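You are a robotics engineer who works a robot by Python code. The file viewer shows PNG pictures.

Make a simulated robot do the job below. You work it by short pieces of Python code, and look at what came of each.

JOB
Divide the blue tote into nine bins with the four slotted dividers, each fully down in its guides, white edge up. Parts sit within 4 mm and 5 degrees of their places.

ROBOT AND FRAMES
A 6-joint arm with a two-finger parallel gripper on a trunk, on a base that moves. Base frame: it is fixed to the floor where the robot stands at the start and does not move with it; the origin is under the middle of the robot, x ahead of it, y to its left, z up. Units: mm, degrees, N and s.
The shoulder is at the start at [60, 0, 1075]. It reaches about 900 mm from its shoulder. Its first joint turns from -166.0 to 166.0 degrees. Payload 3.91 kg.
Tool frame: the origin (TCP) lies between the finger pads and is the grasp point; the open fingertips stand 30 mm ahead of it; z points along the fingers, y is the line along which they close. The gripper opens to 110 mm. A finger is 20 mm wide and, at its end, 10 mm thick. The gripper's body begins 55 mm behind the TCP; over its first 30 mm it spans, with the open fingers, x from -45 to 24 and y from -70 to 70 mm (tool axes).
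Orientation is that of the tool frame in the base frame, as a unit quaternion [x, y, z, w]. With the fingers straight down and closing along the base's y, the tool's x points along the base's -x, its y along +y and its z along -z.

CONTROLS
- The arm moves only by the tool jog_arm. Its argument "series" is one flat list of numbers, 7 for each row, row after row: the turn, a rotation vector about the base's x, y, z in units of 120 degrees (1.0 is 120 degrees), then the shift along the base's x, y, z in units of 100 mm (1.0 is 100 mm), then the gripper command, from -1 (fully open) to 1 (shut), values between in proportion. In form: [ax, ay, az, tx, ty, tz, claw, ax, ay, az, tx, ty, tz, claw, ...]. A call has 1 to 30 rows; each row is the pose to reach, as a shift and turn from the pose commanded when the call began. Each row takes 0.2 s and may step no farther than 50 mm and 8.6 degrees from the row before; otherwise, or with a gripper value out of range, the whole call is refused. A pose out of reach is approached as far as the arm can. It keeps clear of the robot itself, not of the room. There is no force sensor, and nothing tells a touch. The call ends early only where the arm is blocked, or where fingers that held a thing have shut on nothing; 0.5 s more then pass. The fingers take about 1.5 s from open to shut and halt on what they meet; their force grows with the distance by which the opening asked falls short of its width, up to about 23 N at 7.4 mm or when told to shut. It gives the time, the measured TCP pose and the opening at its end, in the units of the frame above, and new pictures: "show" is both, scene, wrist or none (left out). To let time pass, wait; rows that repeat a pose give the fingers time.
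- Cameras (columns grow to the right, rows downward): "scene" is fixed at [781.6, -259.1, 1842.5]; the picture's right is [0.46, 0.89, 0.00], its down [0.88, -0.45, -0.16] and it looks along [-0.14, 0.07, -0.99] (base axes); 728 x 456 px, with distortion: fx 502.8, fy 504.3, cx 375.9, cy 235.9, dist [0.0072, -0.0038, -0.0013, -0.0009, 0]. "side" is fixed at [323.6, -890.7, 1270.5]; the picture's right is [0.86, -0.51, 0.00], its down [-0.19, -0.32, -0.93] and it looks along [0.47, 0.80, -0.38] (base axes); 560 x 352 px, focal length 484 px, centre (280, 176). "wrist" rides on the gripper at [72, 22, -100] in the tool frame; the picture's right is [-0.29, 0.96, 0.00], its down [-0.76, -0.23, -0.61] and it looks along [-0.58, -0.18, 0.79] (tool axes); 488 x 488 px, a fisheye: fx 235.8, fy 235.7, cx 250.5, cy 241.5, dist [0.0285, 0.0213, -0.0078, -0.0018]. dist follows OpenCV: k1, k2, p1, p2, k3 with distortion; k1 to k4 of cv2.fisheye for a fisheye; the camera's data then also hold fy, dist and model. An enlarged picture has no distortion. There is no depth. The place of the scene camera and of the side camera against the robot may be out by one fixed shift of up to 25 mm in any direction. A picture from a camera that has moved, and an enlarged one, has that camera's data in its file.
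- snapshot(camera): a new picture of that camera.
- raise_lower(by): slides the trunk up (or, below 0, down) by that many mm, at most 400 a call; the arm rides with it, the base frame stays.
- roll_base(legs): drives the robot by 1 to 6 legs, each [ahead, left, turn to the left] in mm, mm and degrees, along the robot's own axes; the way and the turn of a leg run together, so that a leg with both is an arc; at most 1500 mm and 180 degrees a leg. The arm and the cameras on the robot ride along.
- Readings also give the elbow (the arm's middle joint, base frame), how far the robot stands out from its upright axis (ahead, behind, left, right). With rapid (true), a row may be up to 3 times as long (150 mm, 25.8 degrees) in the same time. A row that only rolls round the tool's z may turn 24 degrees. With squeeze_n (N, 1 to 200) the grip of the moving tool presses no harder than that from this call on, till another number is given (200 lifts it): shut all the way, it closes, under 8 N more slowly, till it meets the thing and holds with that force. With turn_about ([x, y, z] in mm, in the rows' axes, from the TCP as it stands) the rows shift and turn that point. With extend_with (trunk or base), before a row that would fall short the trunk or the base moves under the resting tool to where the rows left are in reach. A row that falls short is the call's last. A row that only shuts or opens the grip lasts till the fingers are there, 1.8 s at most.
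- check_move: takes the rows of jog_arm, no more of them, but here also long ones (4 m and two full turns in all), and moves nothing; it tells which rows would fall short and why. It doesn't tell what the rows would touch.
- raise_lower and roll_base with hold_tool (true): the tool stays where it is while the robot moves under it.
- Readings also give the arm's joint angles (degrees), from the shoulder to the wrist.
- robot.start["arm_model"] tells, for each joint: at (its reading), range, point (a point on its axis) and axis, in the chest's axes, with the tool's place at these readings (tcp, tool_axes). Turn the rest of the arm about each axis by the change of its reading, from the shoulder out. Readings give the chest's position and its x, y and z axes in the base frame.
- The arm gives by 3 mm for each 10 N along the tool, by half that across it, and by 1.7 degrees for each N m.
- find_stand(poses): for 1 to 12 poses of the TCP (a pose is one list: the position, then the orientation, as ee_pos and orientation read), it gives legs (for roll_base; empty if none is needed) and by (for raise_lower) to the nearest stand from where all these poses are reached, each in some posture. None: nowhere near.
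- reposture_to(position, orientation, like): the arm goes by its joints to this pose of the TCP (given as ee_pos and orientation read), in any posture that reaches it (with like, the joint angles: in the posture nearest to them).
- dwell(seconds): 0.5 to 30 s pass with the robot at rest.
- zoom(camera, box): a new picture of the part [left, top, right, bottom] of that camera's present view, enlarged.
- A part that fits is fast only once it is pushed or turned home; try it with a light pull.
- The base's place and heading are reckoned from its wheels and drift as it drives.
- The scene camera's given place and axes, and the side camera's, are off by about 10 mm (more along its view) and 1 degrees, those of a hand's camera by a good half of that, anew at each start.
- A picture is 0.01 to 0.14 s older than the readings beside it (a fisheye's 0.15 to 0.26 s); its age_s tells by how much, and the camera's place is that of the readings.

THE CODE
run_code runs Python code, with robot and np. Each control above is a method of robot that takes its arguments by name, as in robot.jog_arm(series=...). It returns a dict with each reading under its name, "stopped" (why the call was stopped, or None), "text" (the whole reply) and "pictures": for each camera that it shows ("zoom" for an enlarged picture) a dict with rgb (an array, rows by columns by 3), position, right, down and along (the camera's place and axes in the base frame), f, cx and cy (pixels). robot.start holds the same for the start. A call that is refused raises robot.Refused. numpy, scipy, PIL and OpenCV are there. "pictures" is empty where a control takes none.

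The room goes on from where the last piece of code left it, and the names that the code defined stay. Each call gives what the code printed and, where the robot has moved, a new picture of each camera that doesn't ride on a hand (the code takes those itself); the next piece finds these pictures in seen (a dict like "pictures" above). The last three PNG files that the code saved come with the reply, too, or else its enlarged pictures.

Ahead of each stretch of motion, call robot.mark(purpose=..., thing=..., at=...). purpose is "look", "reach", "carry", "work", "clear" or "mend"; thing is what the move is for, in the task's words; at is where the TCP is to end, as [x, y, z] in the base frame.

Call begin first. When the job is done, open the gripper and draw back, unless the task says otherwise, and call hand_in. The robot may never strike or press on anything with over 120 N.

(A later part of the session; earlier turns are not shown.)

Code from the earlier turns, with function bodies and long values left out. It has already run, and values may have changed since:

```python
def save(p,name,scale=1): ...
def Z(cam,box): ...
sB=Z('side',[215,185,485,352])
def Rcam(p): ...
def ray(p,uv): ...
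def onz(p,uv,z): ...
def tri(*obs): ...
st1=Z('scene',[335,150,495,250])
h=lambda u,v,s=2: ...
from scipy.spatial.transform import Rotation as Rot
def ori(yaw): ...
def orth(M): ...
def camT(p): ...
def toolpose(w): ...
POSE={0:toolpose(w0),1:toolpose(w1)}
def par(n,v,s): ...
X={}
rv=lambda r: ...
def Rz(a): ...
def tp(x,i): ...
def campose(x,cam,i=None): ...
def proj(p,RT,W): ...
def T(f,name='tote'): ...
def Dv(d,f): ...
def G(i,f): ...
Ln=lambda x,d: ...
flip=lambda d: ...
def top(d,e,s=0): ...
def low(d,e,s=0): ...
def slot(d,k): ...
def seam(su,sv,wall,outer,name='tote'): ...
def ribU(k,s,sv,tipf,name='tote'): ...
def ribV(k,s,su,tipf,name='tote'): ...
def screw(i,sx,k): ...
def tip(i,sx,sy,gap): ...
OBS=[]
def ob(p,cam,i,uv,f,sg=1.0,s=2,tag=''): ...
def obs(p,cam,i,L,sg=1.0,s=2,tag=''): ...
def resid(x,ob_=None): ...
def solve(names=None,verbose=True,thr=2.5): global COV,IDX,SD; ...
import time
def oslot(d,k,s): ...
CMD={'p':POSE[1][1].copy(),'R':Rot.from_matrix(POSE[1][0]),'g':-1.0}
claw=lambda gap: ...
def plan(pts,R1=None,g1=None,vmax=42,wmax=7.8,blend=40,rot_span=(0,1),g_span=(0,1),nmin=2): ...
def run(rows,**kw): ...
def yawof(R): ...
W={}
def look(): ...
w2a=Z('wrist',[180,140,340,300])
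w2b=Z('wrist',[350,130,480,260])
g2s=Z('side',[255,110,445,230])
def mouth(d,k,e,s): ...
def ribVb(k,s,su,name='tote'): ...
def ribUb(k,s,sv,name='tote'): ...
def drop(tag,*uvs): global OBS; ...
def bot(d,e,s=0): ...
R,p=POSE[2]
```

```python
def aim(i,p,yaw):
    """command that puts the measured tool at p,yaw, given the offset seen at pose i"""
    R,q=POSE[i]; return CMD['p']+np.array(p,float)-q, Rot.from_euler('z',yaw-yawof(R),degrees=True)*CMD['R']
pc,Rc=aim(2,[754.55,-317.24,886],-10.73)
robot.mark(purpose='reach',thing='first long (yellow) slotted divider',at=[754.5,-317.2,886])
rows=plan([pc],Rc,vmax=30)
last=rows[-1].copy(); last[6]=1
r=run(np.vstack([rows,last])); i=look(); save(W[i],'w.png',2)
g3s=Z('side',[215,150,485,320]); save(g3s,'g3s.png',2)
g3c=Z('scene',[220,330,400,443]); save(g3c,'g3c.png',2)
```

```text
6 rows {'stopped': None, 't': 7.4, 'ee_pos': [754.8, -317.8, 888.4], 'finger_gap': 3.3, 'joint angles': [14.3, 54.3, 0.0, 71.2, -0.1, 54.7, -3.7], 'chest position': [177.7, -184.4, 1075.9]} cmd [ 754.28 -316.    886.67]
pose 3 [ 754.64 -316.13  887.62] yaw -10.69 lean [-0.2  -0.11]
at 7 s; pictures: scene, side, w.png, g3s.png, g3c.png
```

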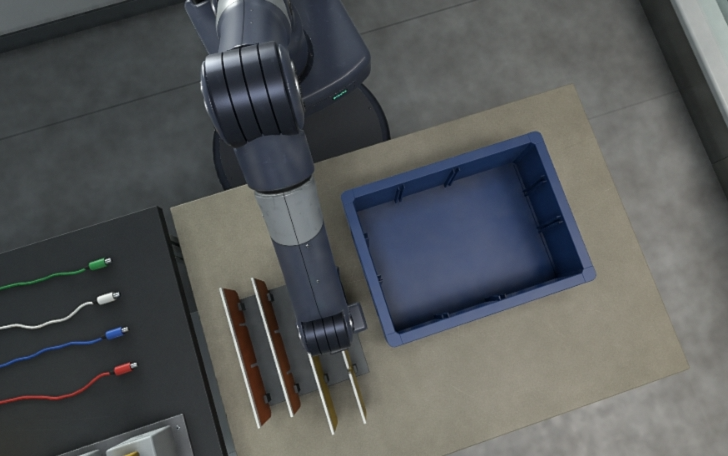

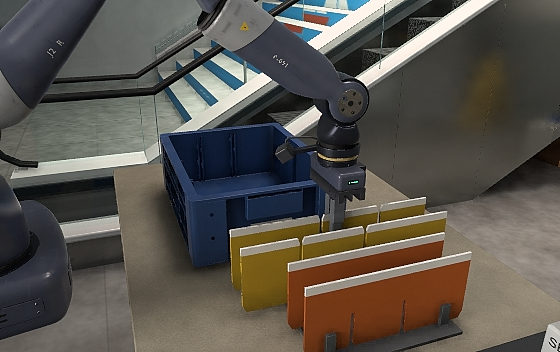

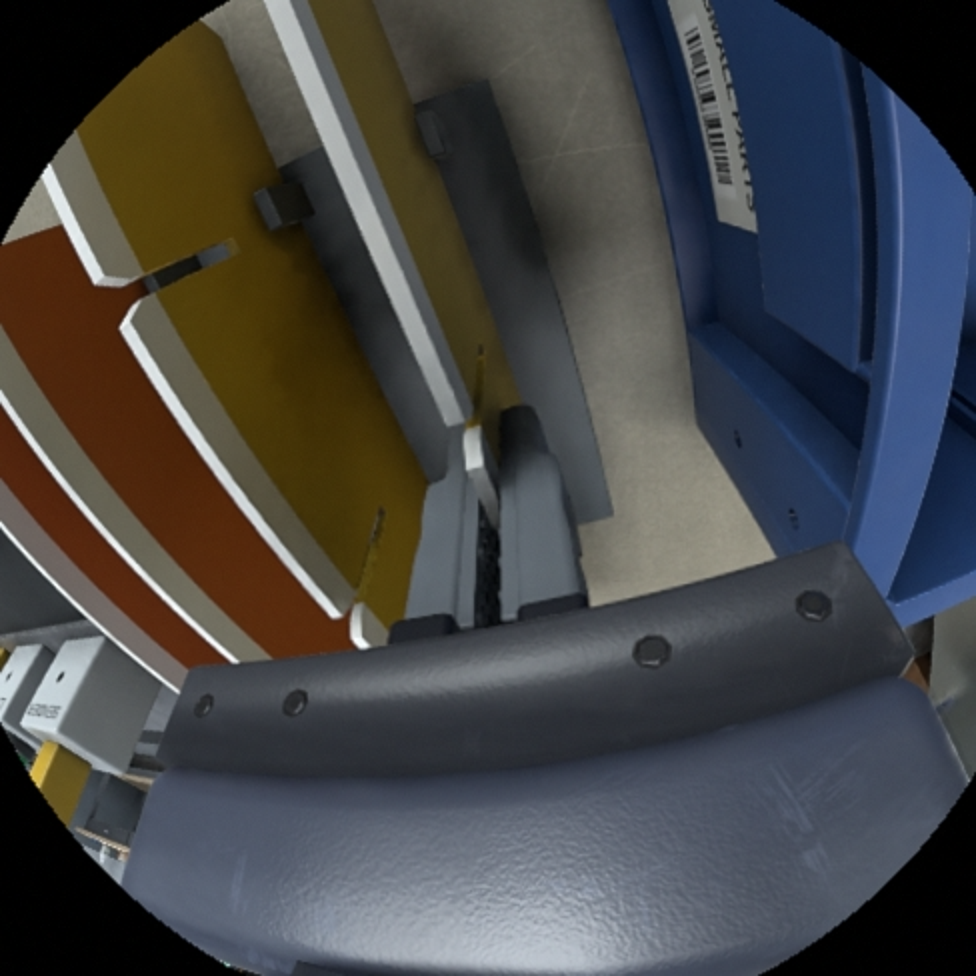

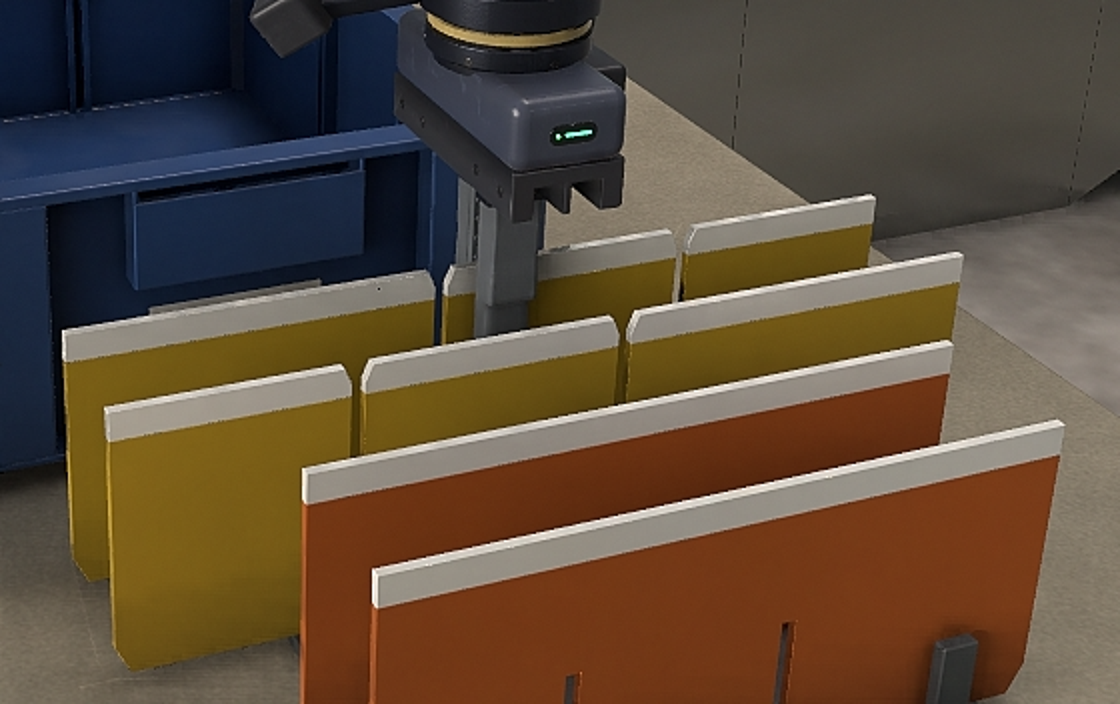

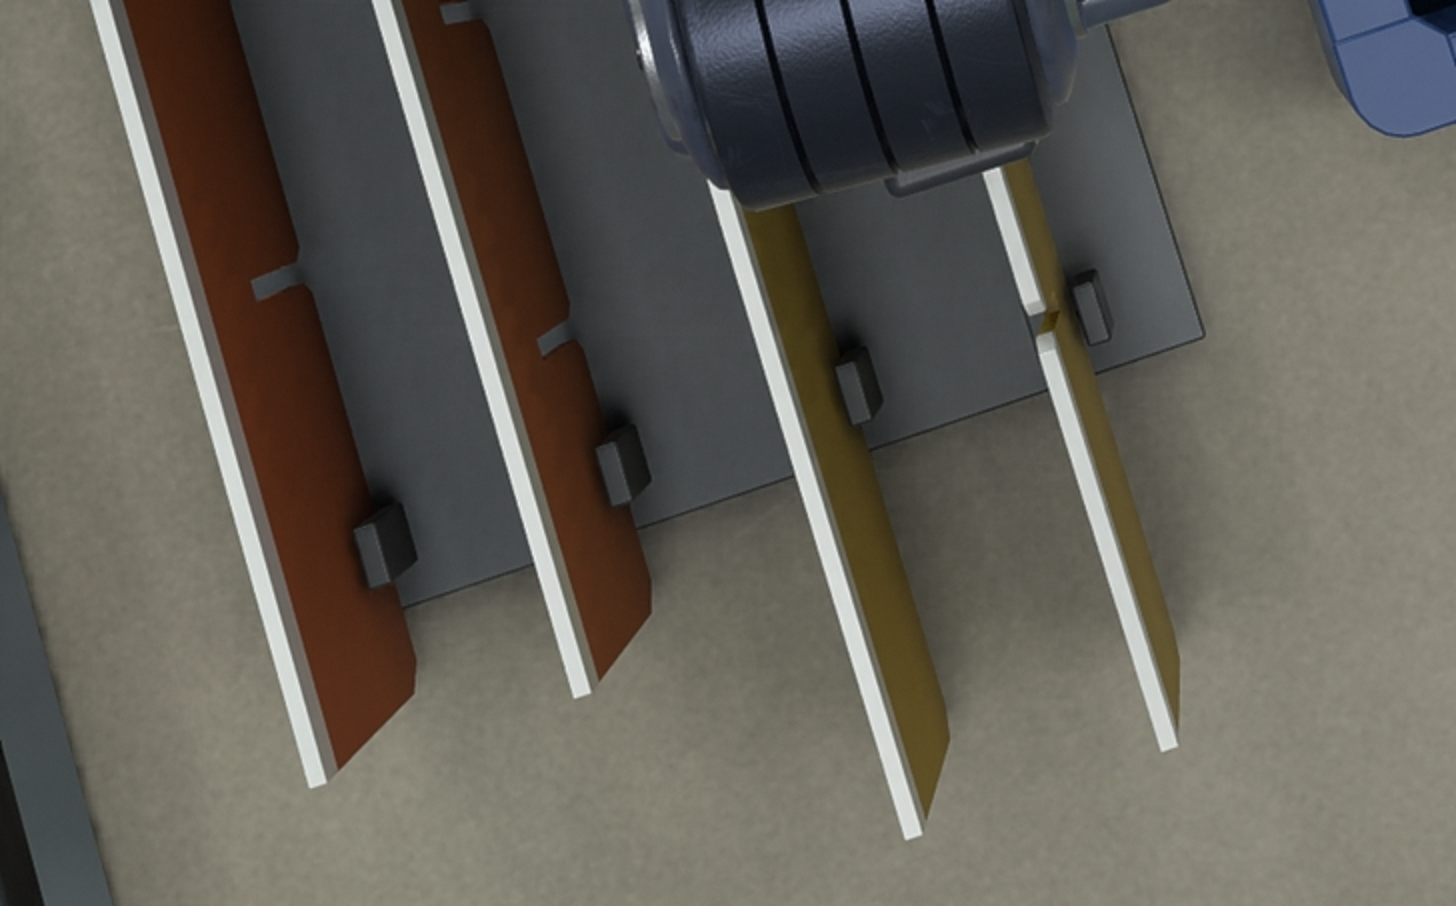

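```python
w3a=Z('wrist',[180,150,310,280])
def tote_pt(u,v,name='tote'): return T(lambda x:[u,v,0],name)(X)
tg=tote_pt(X['gu'][1],0); print(tg)
p0=CMD['p'].copy()
robot.mark(purpose='carry',thing='first long (yellow) slotted divider',at=[tg[0],tg[1],895])
rows=plan([[p0[0],p0[1],1065],[tg[0],tg[1]+1,1065],[tg[0],tg[1]+1,1026]],ori(X['tote'][2]-90),blend=35,rot_span=(0.27,0.95))
print(np.c_[rows[:,2]*120,rows[:,3:6]*100+p0])
c=robot.check_move(series=[float(v) for v in rows.ravel()])['text']; print(c)
if 'every row' in c:
    r=run(rows); i=look(); save(W[i],'w.png',2); save(w3a,'w3a.png',2)
```

```text
[753.1  -33.16 917.08]
[[  -0.    754.28 -316.    903.21]
 [  -0.    754.28 -316.    936.3 ]
 [  -0.    754.28 -316.    977.65]
 [  -0.02  754.28 -316.   1019.01]
 [  -4.44  754.24 -305.78 1057.56]
 [ -12.12  754.11 -276.08 1065.  ]
 [ -19.8   754.01 -252.25 1065.  ]
 [ -27.48  753.93 -231.35 1065.  ]
 [ -35.16  753.85 -211.91 1065.  ]
 [ -42.85  753.77 -193.14 1065.  ]
 [ -50.53  753.69 -174.5  1065.  ]
 [ -58.21  753.61 -155.51 1065.  ]
 [ -65.89  753.53 -135.54 1065.  ]
 [ -73.57  753.44 -113.6  1065.  ]
 [ -81.25  753.33  -87.46 1065.  ]
 [ -88.39  753.17  -50.19 1064.93]
 [ -89.97  753.1   -32.16 1042.54]
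 [ -89.97  753.1   -32.16 1026.  ]]
every row is in reach
18 rows {'stopped': None, 't': 11.5, 'ee_pos': [755.7, -33.9, 1026.5], 'finger_gap': 3.3, 'joint angles': [-16.3, 42.9, 0.0, 64.6, 0.1, 72.2, 116.9], 'chest position': [178.1, -185.1, 1075.6]} cmd [ 753.1   -32.16 1026.  ]
pose 4 [ 756.18  -33.79 1027.35] yaw -100.73 lean [0.15 0.05]
at 11 s; pictures: scene, side, w.png, w3a.png
```

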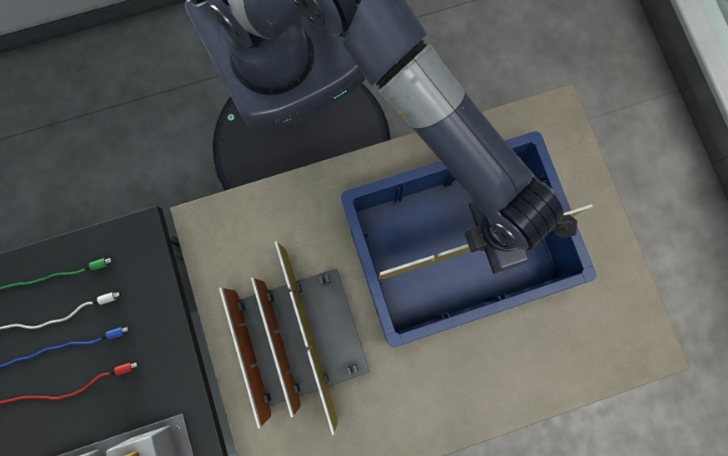

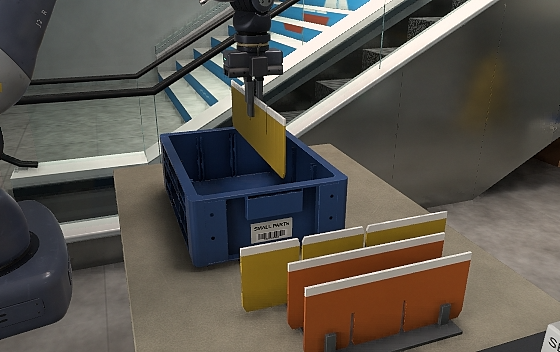

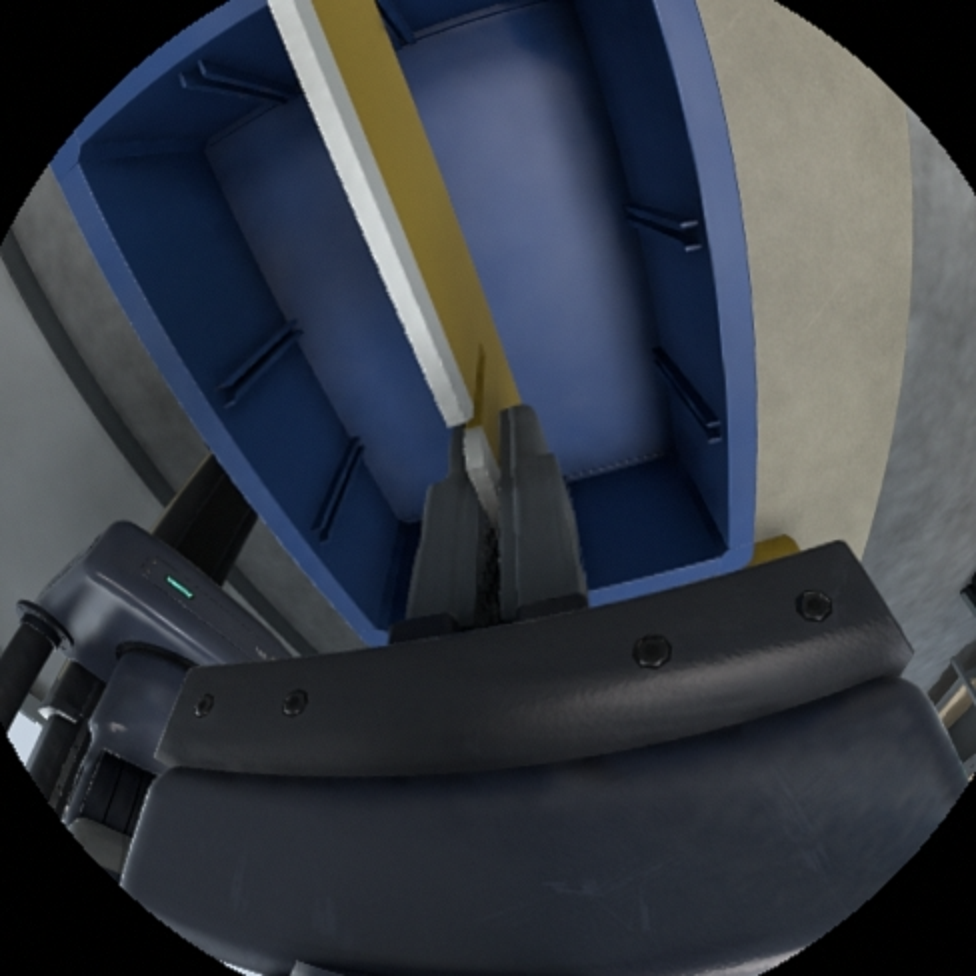

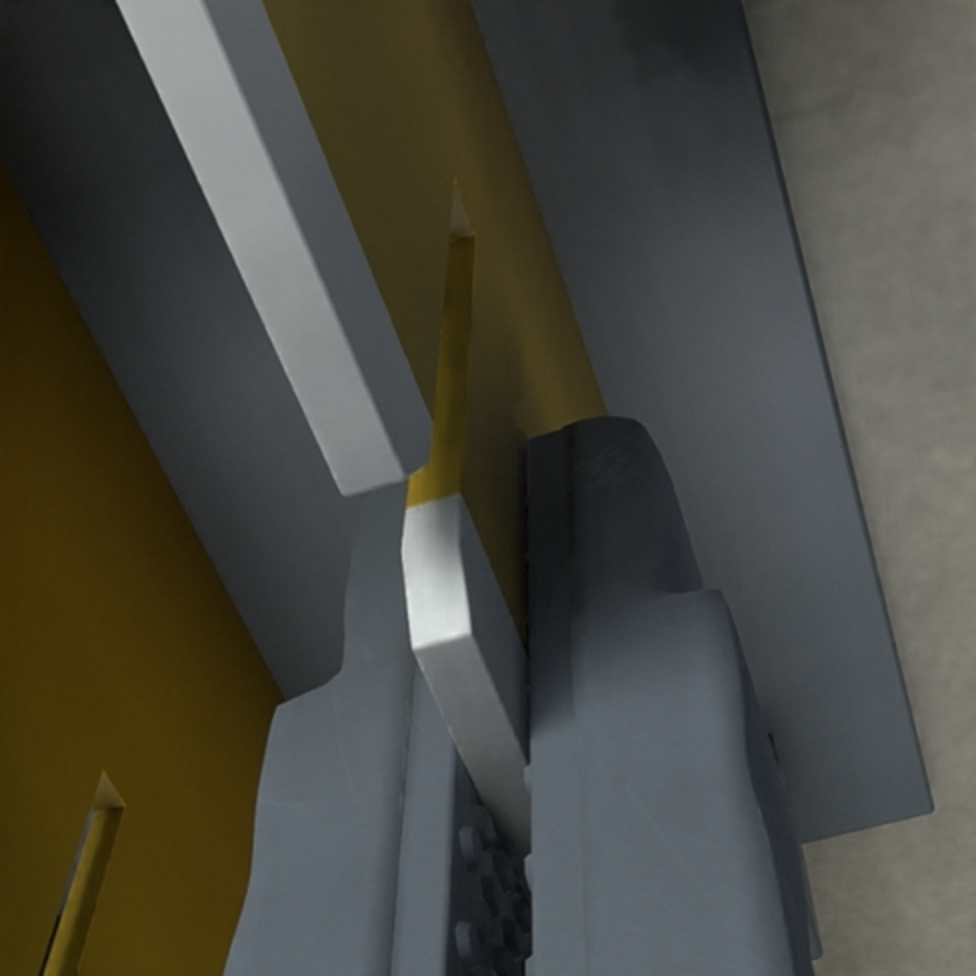

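```python
a4=Z('scene',[350,225,470,300]); save(a4,'a.png',2)
b4=Z('scene',[490,185,610,260]); save(b4,'b.png',2)
c4=Z('side',[170,70,350,185]); save(c4,'c.png',2)
```

```text
at 11 s; pictures: a.png, b.png, c.png
```

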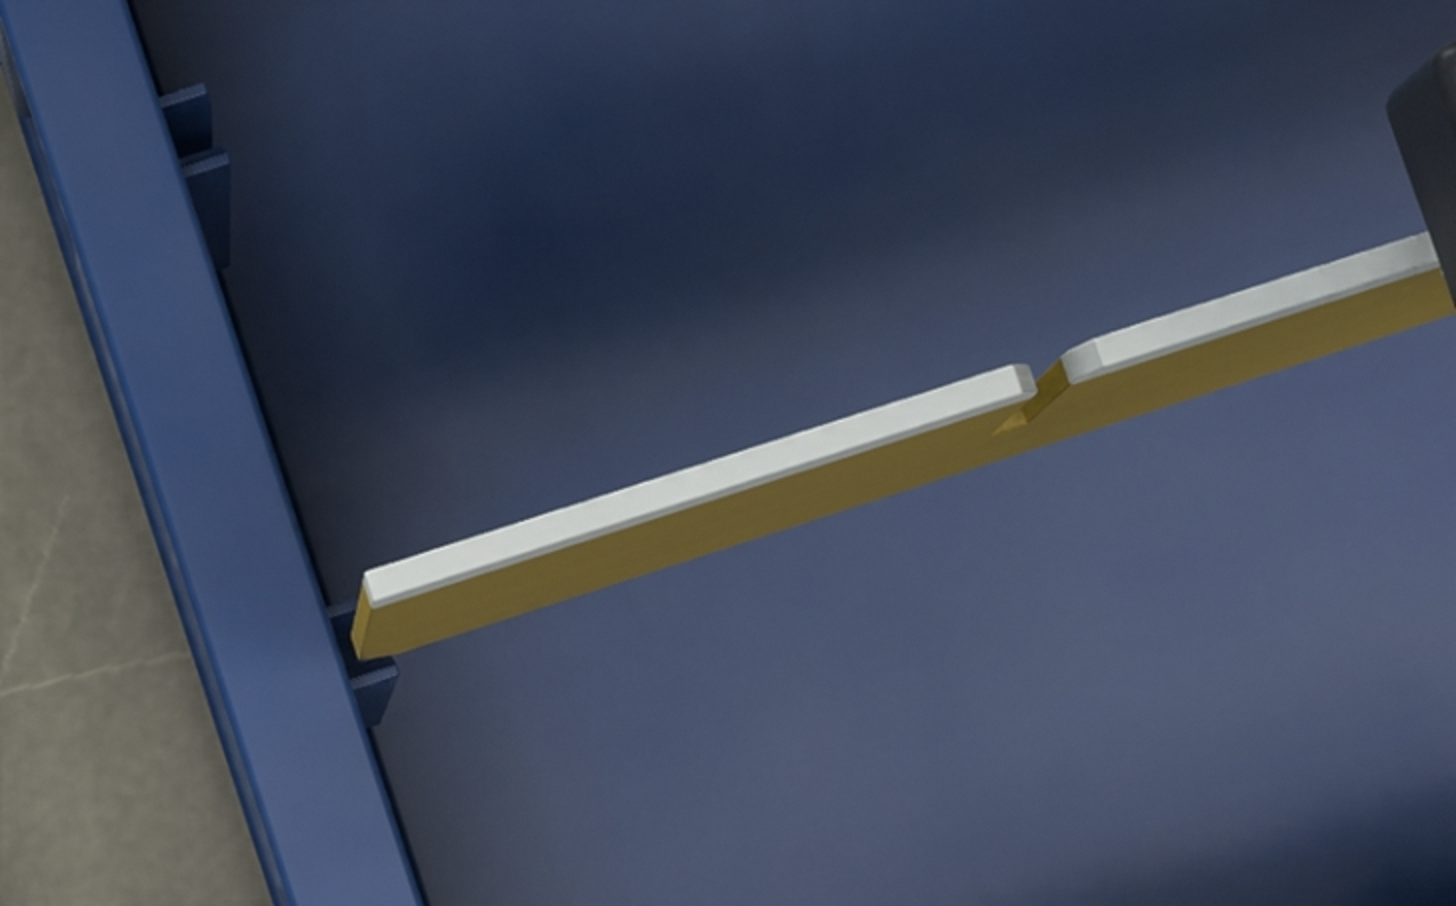

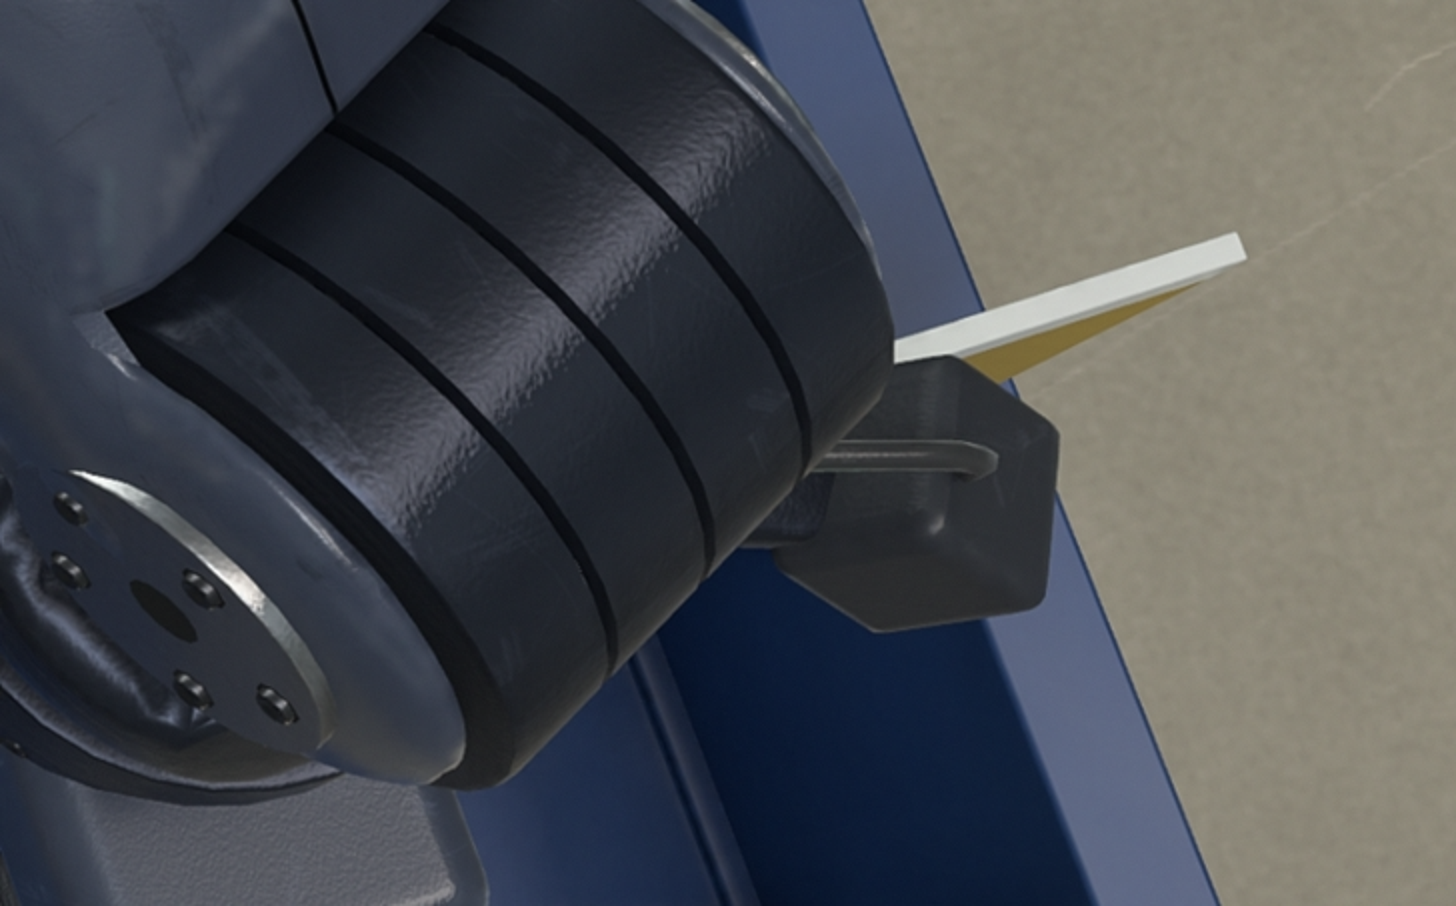

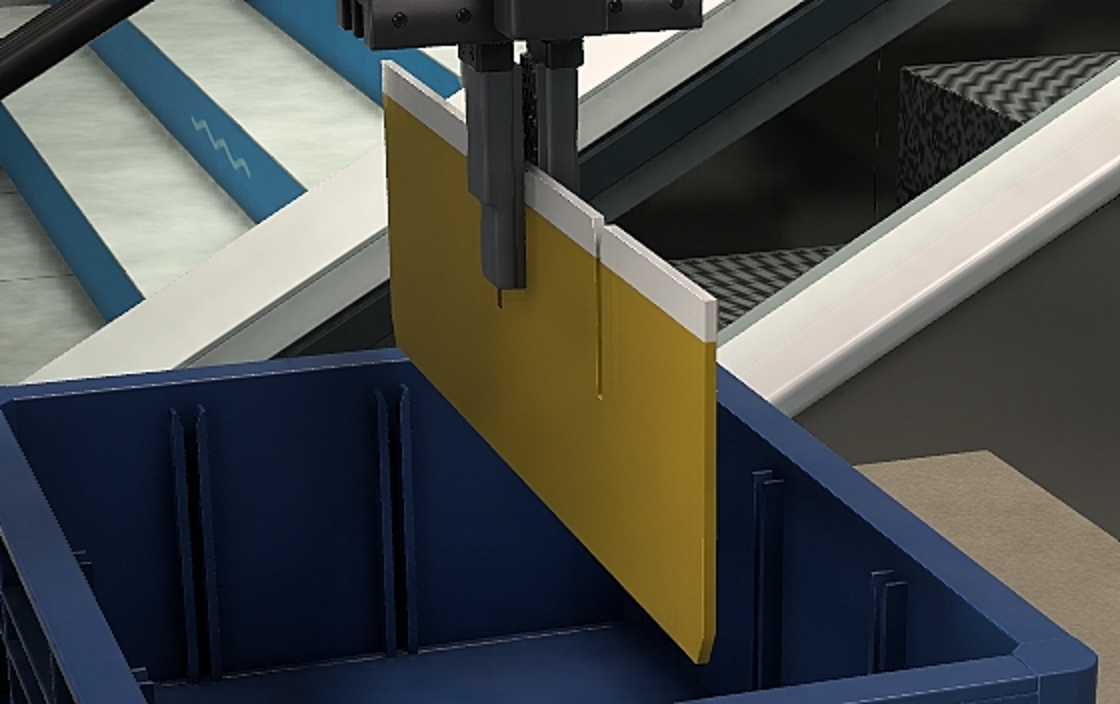

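```python
def saveb(p,name,s=2,gam=0.65):
    a=(255*(p['rgb']/255.)**gam).astype(np.uint8); save(a,name,s)
w4a=Z('wrist',[270,90,410,290]); saveb(w4a,'a.png')
w4b=Z('wrist',[90,140,230,280]); saveb(w4b,'b.png')
w4c=Z('wrist',[130,0,240,70]); saveb(w4c,'c.png')
```

```text
at 11 s; pictures: a.png, b.png, c.png
```

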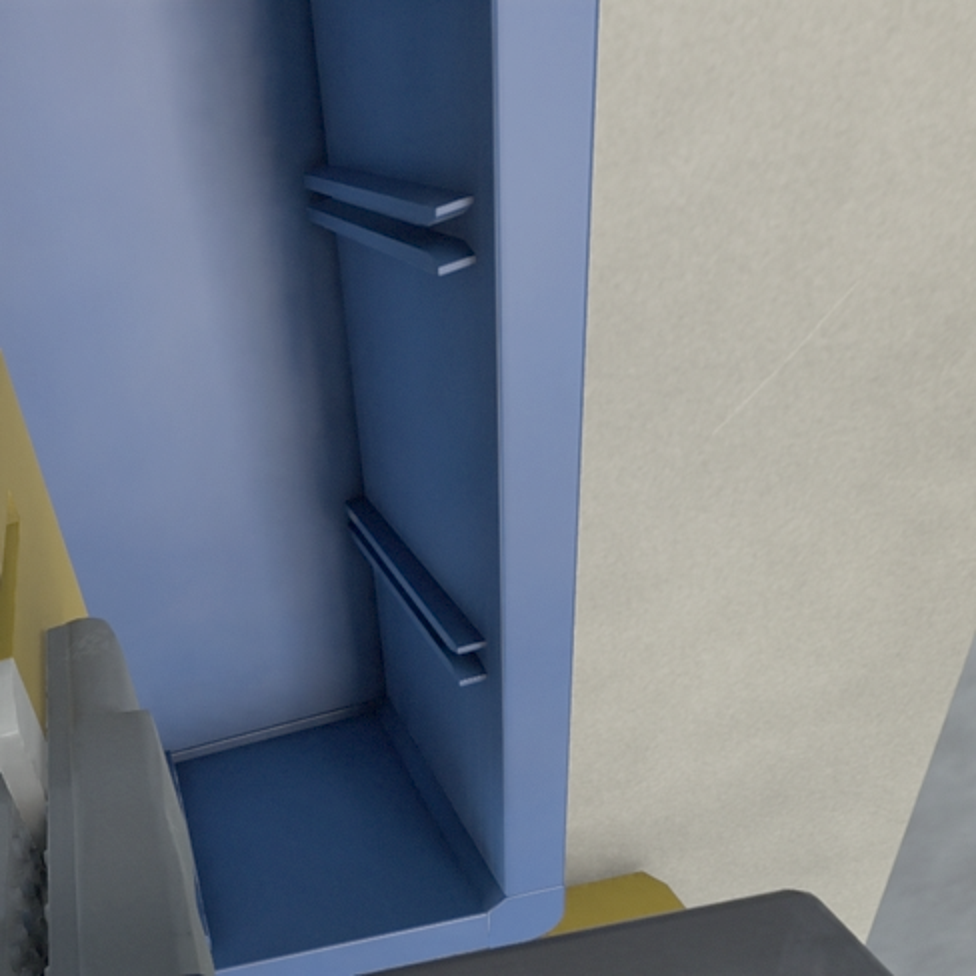

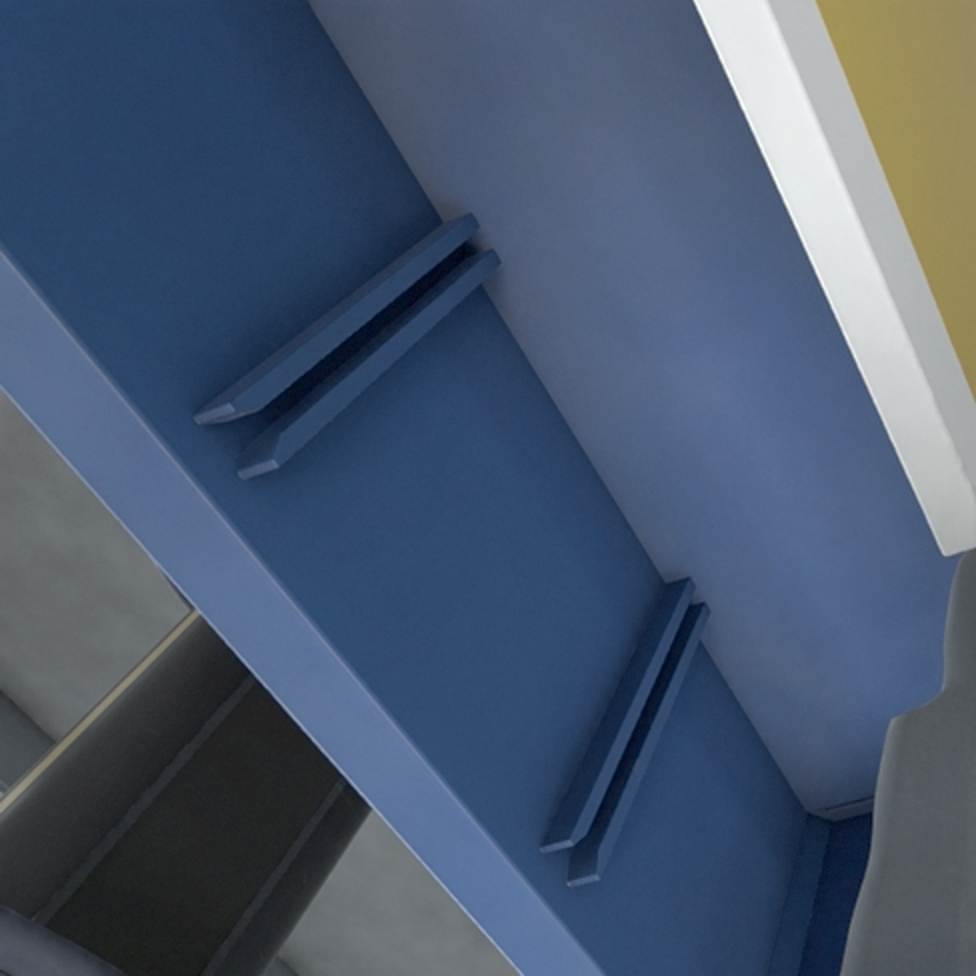

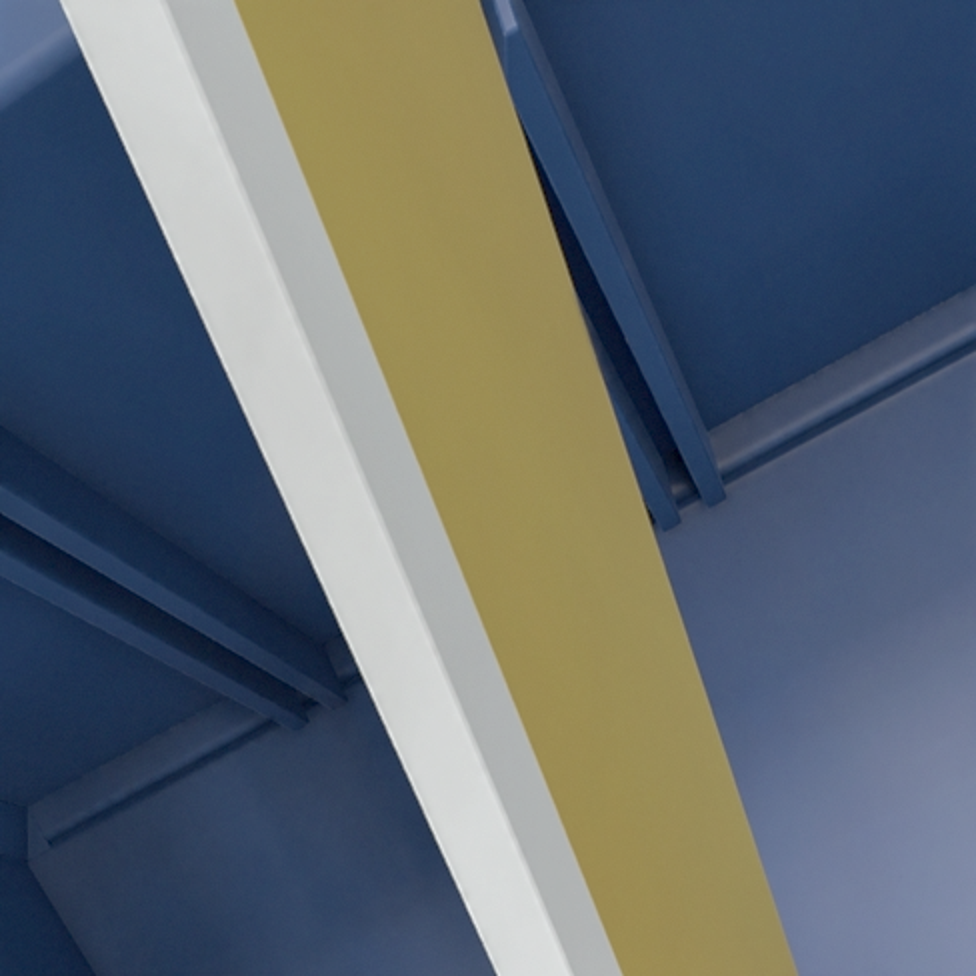

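```python
def addpose(i): par('pn%d'%i,np.zeros(6),[0.8,0.8,0.8,0.12,0.12,0.12])
for i in POSE: addpose(i)
def tp(x,i):
    R,p=POSE[i]; n=x.get('pn%d'%i)
    if n is not None: R=rv(n[3:])@R; p=p+n[:3]
    if i==0: d=x['drift0']; return Rz(d[2])@R,Rz(d[2])@p+[d[0],d[1],0]
    return R,p
def addheld(d,dz=-11): par('h'+d,[0,0,dz,0,0,0],[3,0.4,3,0.3,1,0.3])
def heldT(x,d,i):
    R,p=tp(x,i); q=x['h'+d]; B=np.diag([1.,-1,-1]) if flip(d)<0 else np.diag([-1.,1,-1])
    return R@rv(q[3:])@B,p+R@q[:3]
def Hd(d,i,f):
    def g(x):
        R,p=heldT(x,d,i); return R@np.array(f(x),float)+p
    return g
htop=lambda d,i,e,s:Hd(d,i,lambda x:[e*Ln(x,d),s*x['th'][0],0])
hlow=lambda d,i,e,s:Hd(d,i,lambda x:[e*Ln(x,d),s*x['th'][0],-x['Hc'][0]])
hbot=lambda d,i,e,s:Hd(d,i,lambda x:[e*(Ln(x,d)-x['ch'][0]),s*x['th'][0],-x['H'][0]])
hmo=lambda d,i,k,e,s:Hd(d,i,lambda x:[x['sy'][k]+e*x['sm'][0],s*x['th'][0],0])
addheld('Y1'); d='Y1'
obs(a4,'scene',None,[((365,572),htop(d,4,-1,1)),((374,601),htop(d,4,-1,-1)),((357,659),hlow(d,4,-1,-1)),((350,634),hlow(d,4,-1,1)),((1012,365),hmo(d,4,0,-1,1)),((1022,393),hmo(d,4,0,-1,-1)),((1093,339),hmo(d,4,0,1,1)),((1103,367),hmo(d,4,0,1,-1)),((205,88),ribU(0,-1,-1,1)),((228,157),ribU(0,1,-1,1)),((396,671),ribU(1,1,-1,1))],tag='a4')
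obs(b4,'scene',None,[((1236,232),htop(d,4,1,1)),((1247,259),htop(d,4,1,-1))],tag='b4')
obs(c4,'side',None,[((386,61),htop(d,4,1,0)),((706,302),htop(d,4,-1,1)),((718,301),htop(d,4,-1,-1)),((704,639),hlow(d,4,-1,1)),((716,637),hlow(d,4,-1,-1)),((696,663),hbot(d,4,-1,1)),((708,662),hbot(d,4,-1,-1)),((394,343),hlow(d,4,1,1)),((400,19),screw(4,-1,-2)),((464,15),screw(4,-1,-1)),((617,6),screw(4,-1,1)),((175,412),ribU(0,-1,1,1)),((203,409),ribU(0,1,1,1)),((381,394),ribU(1,-1,1,1)),((406,389),ribU(1,1,1,1)),((753,473),ribV(1,1,1,1)),((764,482),ribV(1,-1,1,1)),((872,573),ribV(0,1,1,1)),((887,584),ribV(0,-1,1,1))],tag='c4')
obs(w4a,'wrist',4,[((436,211),ribV(1,1,1,1)),((472,200),ribV(1,1,1,0)),((439,271),ribV(1,-1,1,1)),((475,260),ribV(1,-1,1,0)),((458,651),ribV(0,1,1,1)),((485,644),ribV(0,1,1,0)),((460,684),ribV(0,-1,1,1)),((486,677),ribV(0,-1,1,0)),((505,897),seam(1,-1,'long',0)),((564,886),seam(1,-1,'long',1)),((489,912),seam(1,-1,'short',0))],tag='w4a')
obs(w4b,'wrist',4,[((196,420),ribV(1,1,-1,0)),((233,408),ribV(1,1,-1,1)),((241,475),ribV(1,-1,-1,0)),((277,464),ribV(1,-1,-1,1)),((542,849),ribV(0,1,-1,0)),((573,843),ribV(0,1,-1,1)),((568,884),ribV(0,-1,-1,0)),((599,878),ribV(0,-1,-1,1)),((475,220),ribVb(1,1,-1)),((497,256),ribVb(1,-1,-1)),((692,582),ribVb(0,1,-1)),((708,607),ribVb(0,-1,-1))],tag='w4b')
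obs(w4c,'wrist',4,[((717,502),ribUb(1,1,1)),((671,527),ribUb(1,-1,1)),((511,34),ribU(1,1,1,1))],2,tag='w4c')
obs(w3a,'wrist',3,[((342,496),hmo(d,3,1,1,1)),((405,477),hmo(d,3,1,1,-1)),((413,649),hmo(d,3,1,-1,1)),((471,635),hmo(d,3,1,-1,-1))],2,tag='w3a')
obs(g3c,'scene',None,[((1169,749),htop(d,3,-1,0))],1.5,tag='g3c')
obs(g3s,'side',None,[((64,330),htop(d,3,1,0)),((872,195),htop(d,3,-1,0))],1.5,tag='g3s')
t_=time.time(); solve(); print(time.time()-t_)
def intote(Wp,name='tote'): return Rz(-X[name][2])@(Wp-np.r_[X[name][:2],X['zr']])
def report(d,i,name='tote'):
    for e in(-1,1): print('end',e,'top',intote(htop(d,i,e,0)(X),name),'low',intote(hlow(d,i,e,0)(X),name),'bot',intote(hbot(d,i,e,0)(X),name))
    print('guides u',X['gu'],'v',X['gv'],'walls',X['ta'],X['tb'],'gz',X['gz'],'floor',X['fz'])
report('Y1',4)
```

```text
rms 0.8468817883159127
  out c4 [394. 343.] [ -0.79 -13.03]
shift [-10.05  -0.03 -13.68] +- [6.71 6.49 7.38]
scene_t [-0.74  1.74 -8.84] +- [6.7  6.5  7.36]
scene_r [ 0.73 -0.36 -1.21] +- [0.06 0.06 0.1 ]
side_t [-3.43 -1.76  2.45] +- [6.73 6.52 7.32]
side_r [-0.17  0.01  0.25] +- [0.06 0.06 0.11]
wrist_t [1.83 2.91 8.59] +- [0.33 0.24 0.67]
wrist_r [-0.29 -0.09  1.14] +- [0.08 0.11 0.11]
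drift0 [ 0.84  1.57 -0.07] +- [1.6  1.56 0.21]
tote [728.5  -29.85 -10.43] +- [0.71 0.68 0.1 ]
zr [917.55] +- [0.84]
ta [128.84] +- [0.27]
tb [179.64] +- [0.38]
tw [18.2] +- [0.16]
tc [5.83] +- [0.14]
gu [-57.95  23.86] +- [0.2  0.16]
gv [-84.53  25.03] +- [0.22 0.14]
gz [-10.37] +- [0.26]
gh [5.62] +- [0.06]
gd [7.53] +- [0.11]
fz [-123.75] +- [0.54]
Ly [178.5] +- [0.37]
Lo [127.72] +- [0.3]
th [1.88] +- [0.05]
zt [898.01] +- [0.82]
Hc [101.16] +- [0.47]
H [111.56] +- [0.52]
ch [6.] +- [0.55]
sy [-84.51  24.76] +- [0.25 0.19]
so [-57.39  23.52] +- [0.36 0.35]
Y1 [ 754.44 -316.99  169.46] +- [0.59 0.52 0.12]
Y2 [ 744.1  -375.73  -10.5 ] +- [0.6  0.56 0.12]
O1 [ 733.01 -434.5   169.52] +- [0.65 0.63 0.14]
O2 [ 722.27 -493.43  -10.49] +- [0.7  0.69 0.14]
scr [ 22.97  25.12  45.7  -63.42] +- [0.25 0.15 0.18 0.64]
tip [ 9.57 29.86] +- [0.21 0.5 ]
sz [-56.04] +- [0.6]
sm [5.71] +- [0.07]
gb [4.67] +- [0.15]
pn0 [ 0.06  0.11  0.02 -0.03 -0.   -0.03] +- [0.78 0.79 0.77 0.11 0.11 0.12]
pn1 [ 1.21  0.07 -0.43 -0.01 -0.06 -0.05] +- [0.82 0.63 0.6  0.08 0.1  0.1 ]
pn2 [0.26 0.34 0.14 0.02 0.26 0.04] +- [0.55 0.51 0.5  0.09 0.12 0.08]
pn3 [-0.42 -0.56  0.28 -0.   -0.01 -0.05] +- [0.63 0.68 0.69 0.12 0.11 0.12]
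pn4 [-0.92  0.01  0.01  0.09  0.01  0.  ] +- [0.72 0.67 0.5  0.1  0.08 0.08]
hY1 [-0.83 -0.39 -9.33 -0.02 -0.1   0.  ] +- [0.29 0.19 0.67 0.13 0.12 0.12]
5.539932012557983
end -1 top [  25.68 -178.37  118.92] low [  25.92 -178.25   17.76] bot [  25.97 -172.24    7.37]
end 1 top [ 27.56 178.63 119.34] low [ 27.79 178.75  18.18] bot [ 27.79 172.76   7.77]
guides u [-57.95  23.86] v [-84.53  25.03] walls [128.84] [179.64] gz [-10.37] floor [-123.75]
at 11 s; pictures: none, as the robot has not moved
```

```python
drop('c4',(394,343))
def correction(d,i,k,zb,name='tote',level=False):
    """shift and turn that put the held divider on guide pair k with its bottom zb under the rim"""
    a=hbot(d,i,-1,0)(X); b=hbot(d,i,1,0)(X); m=(a+b)/2
    if d[0]=='Y': t=tote_pt(X['gu'][k],0,name); yaw=X[name][2]+90
    else: t=tote_pt(0,X['gv'][k],name); yaw=X[name][2]
    dy=(yaw-np.degrees(np.arctan2(*(b-a)[1::-1]))+180)%360-180
    sh=t+[0,0,zb]-m; print('shift',sh,'turn %.2f'%dy); return sh,dy
sh,dy=correction('Y1',4,1,-11)
rows=plan([CMD['p']+[sh[0],sh[1],sh[2]*0.45],CMD['p']+sh],np.array([0,0,dy]),vmax=10,blend=3,rot_span=(0,0.6))
r=run(rows); i=look()
a5=Z('scene',[350,225,470,300]); save(a5,'a.png',2)
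b5=Z('scene',[490,185,610,260]); save(b5,'b.png',2)
c5=Z('side',[190,85,340,180]); saveb(c5,'c.png',2,0.8)
```

```text
shift [ -3.02   0.29 -18.57] turn 0.30
4 rows {'stopped': None, 't': 12.5, 'ee_pos': [751.7, -32.1, 1006.4], 'finger_gap': 3.3, 'joint angles': [-16.6, 43.8, 0.0, 66.6, 0.1, 69.4, 116.8], 'chest position': [178.1, -185.0, 1075.6]} cmd [ 750.08  -31.87 1007.43]
pose 5 [ 752.64  -32.87 1006.49] yaw -100.26 lean [ 0.04 -0.02]
at 13 s; pictures: scene, side, a.png, b.png, c.png
```

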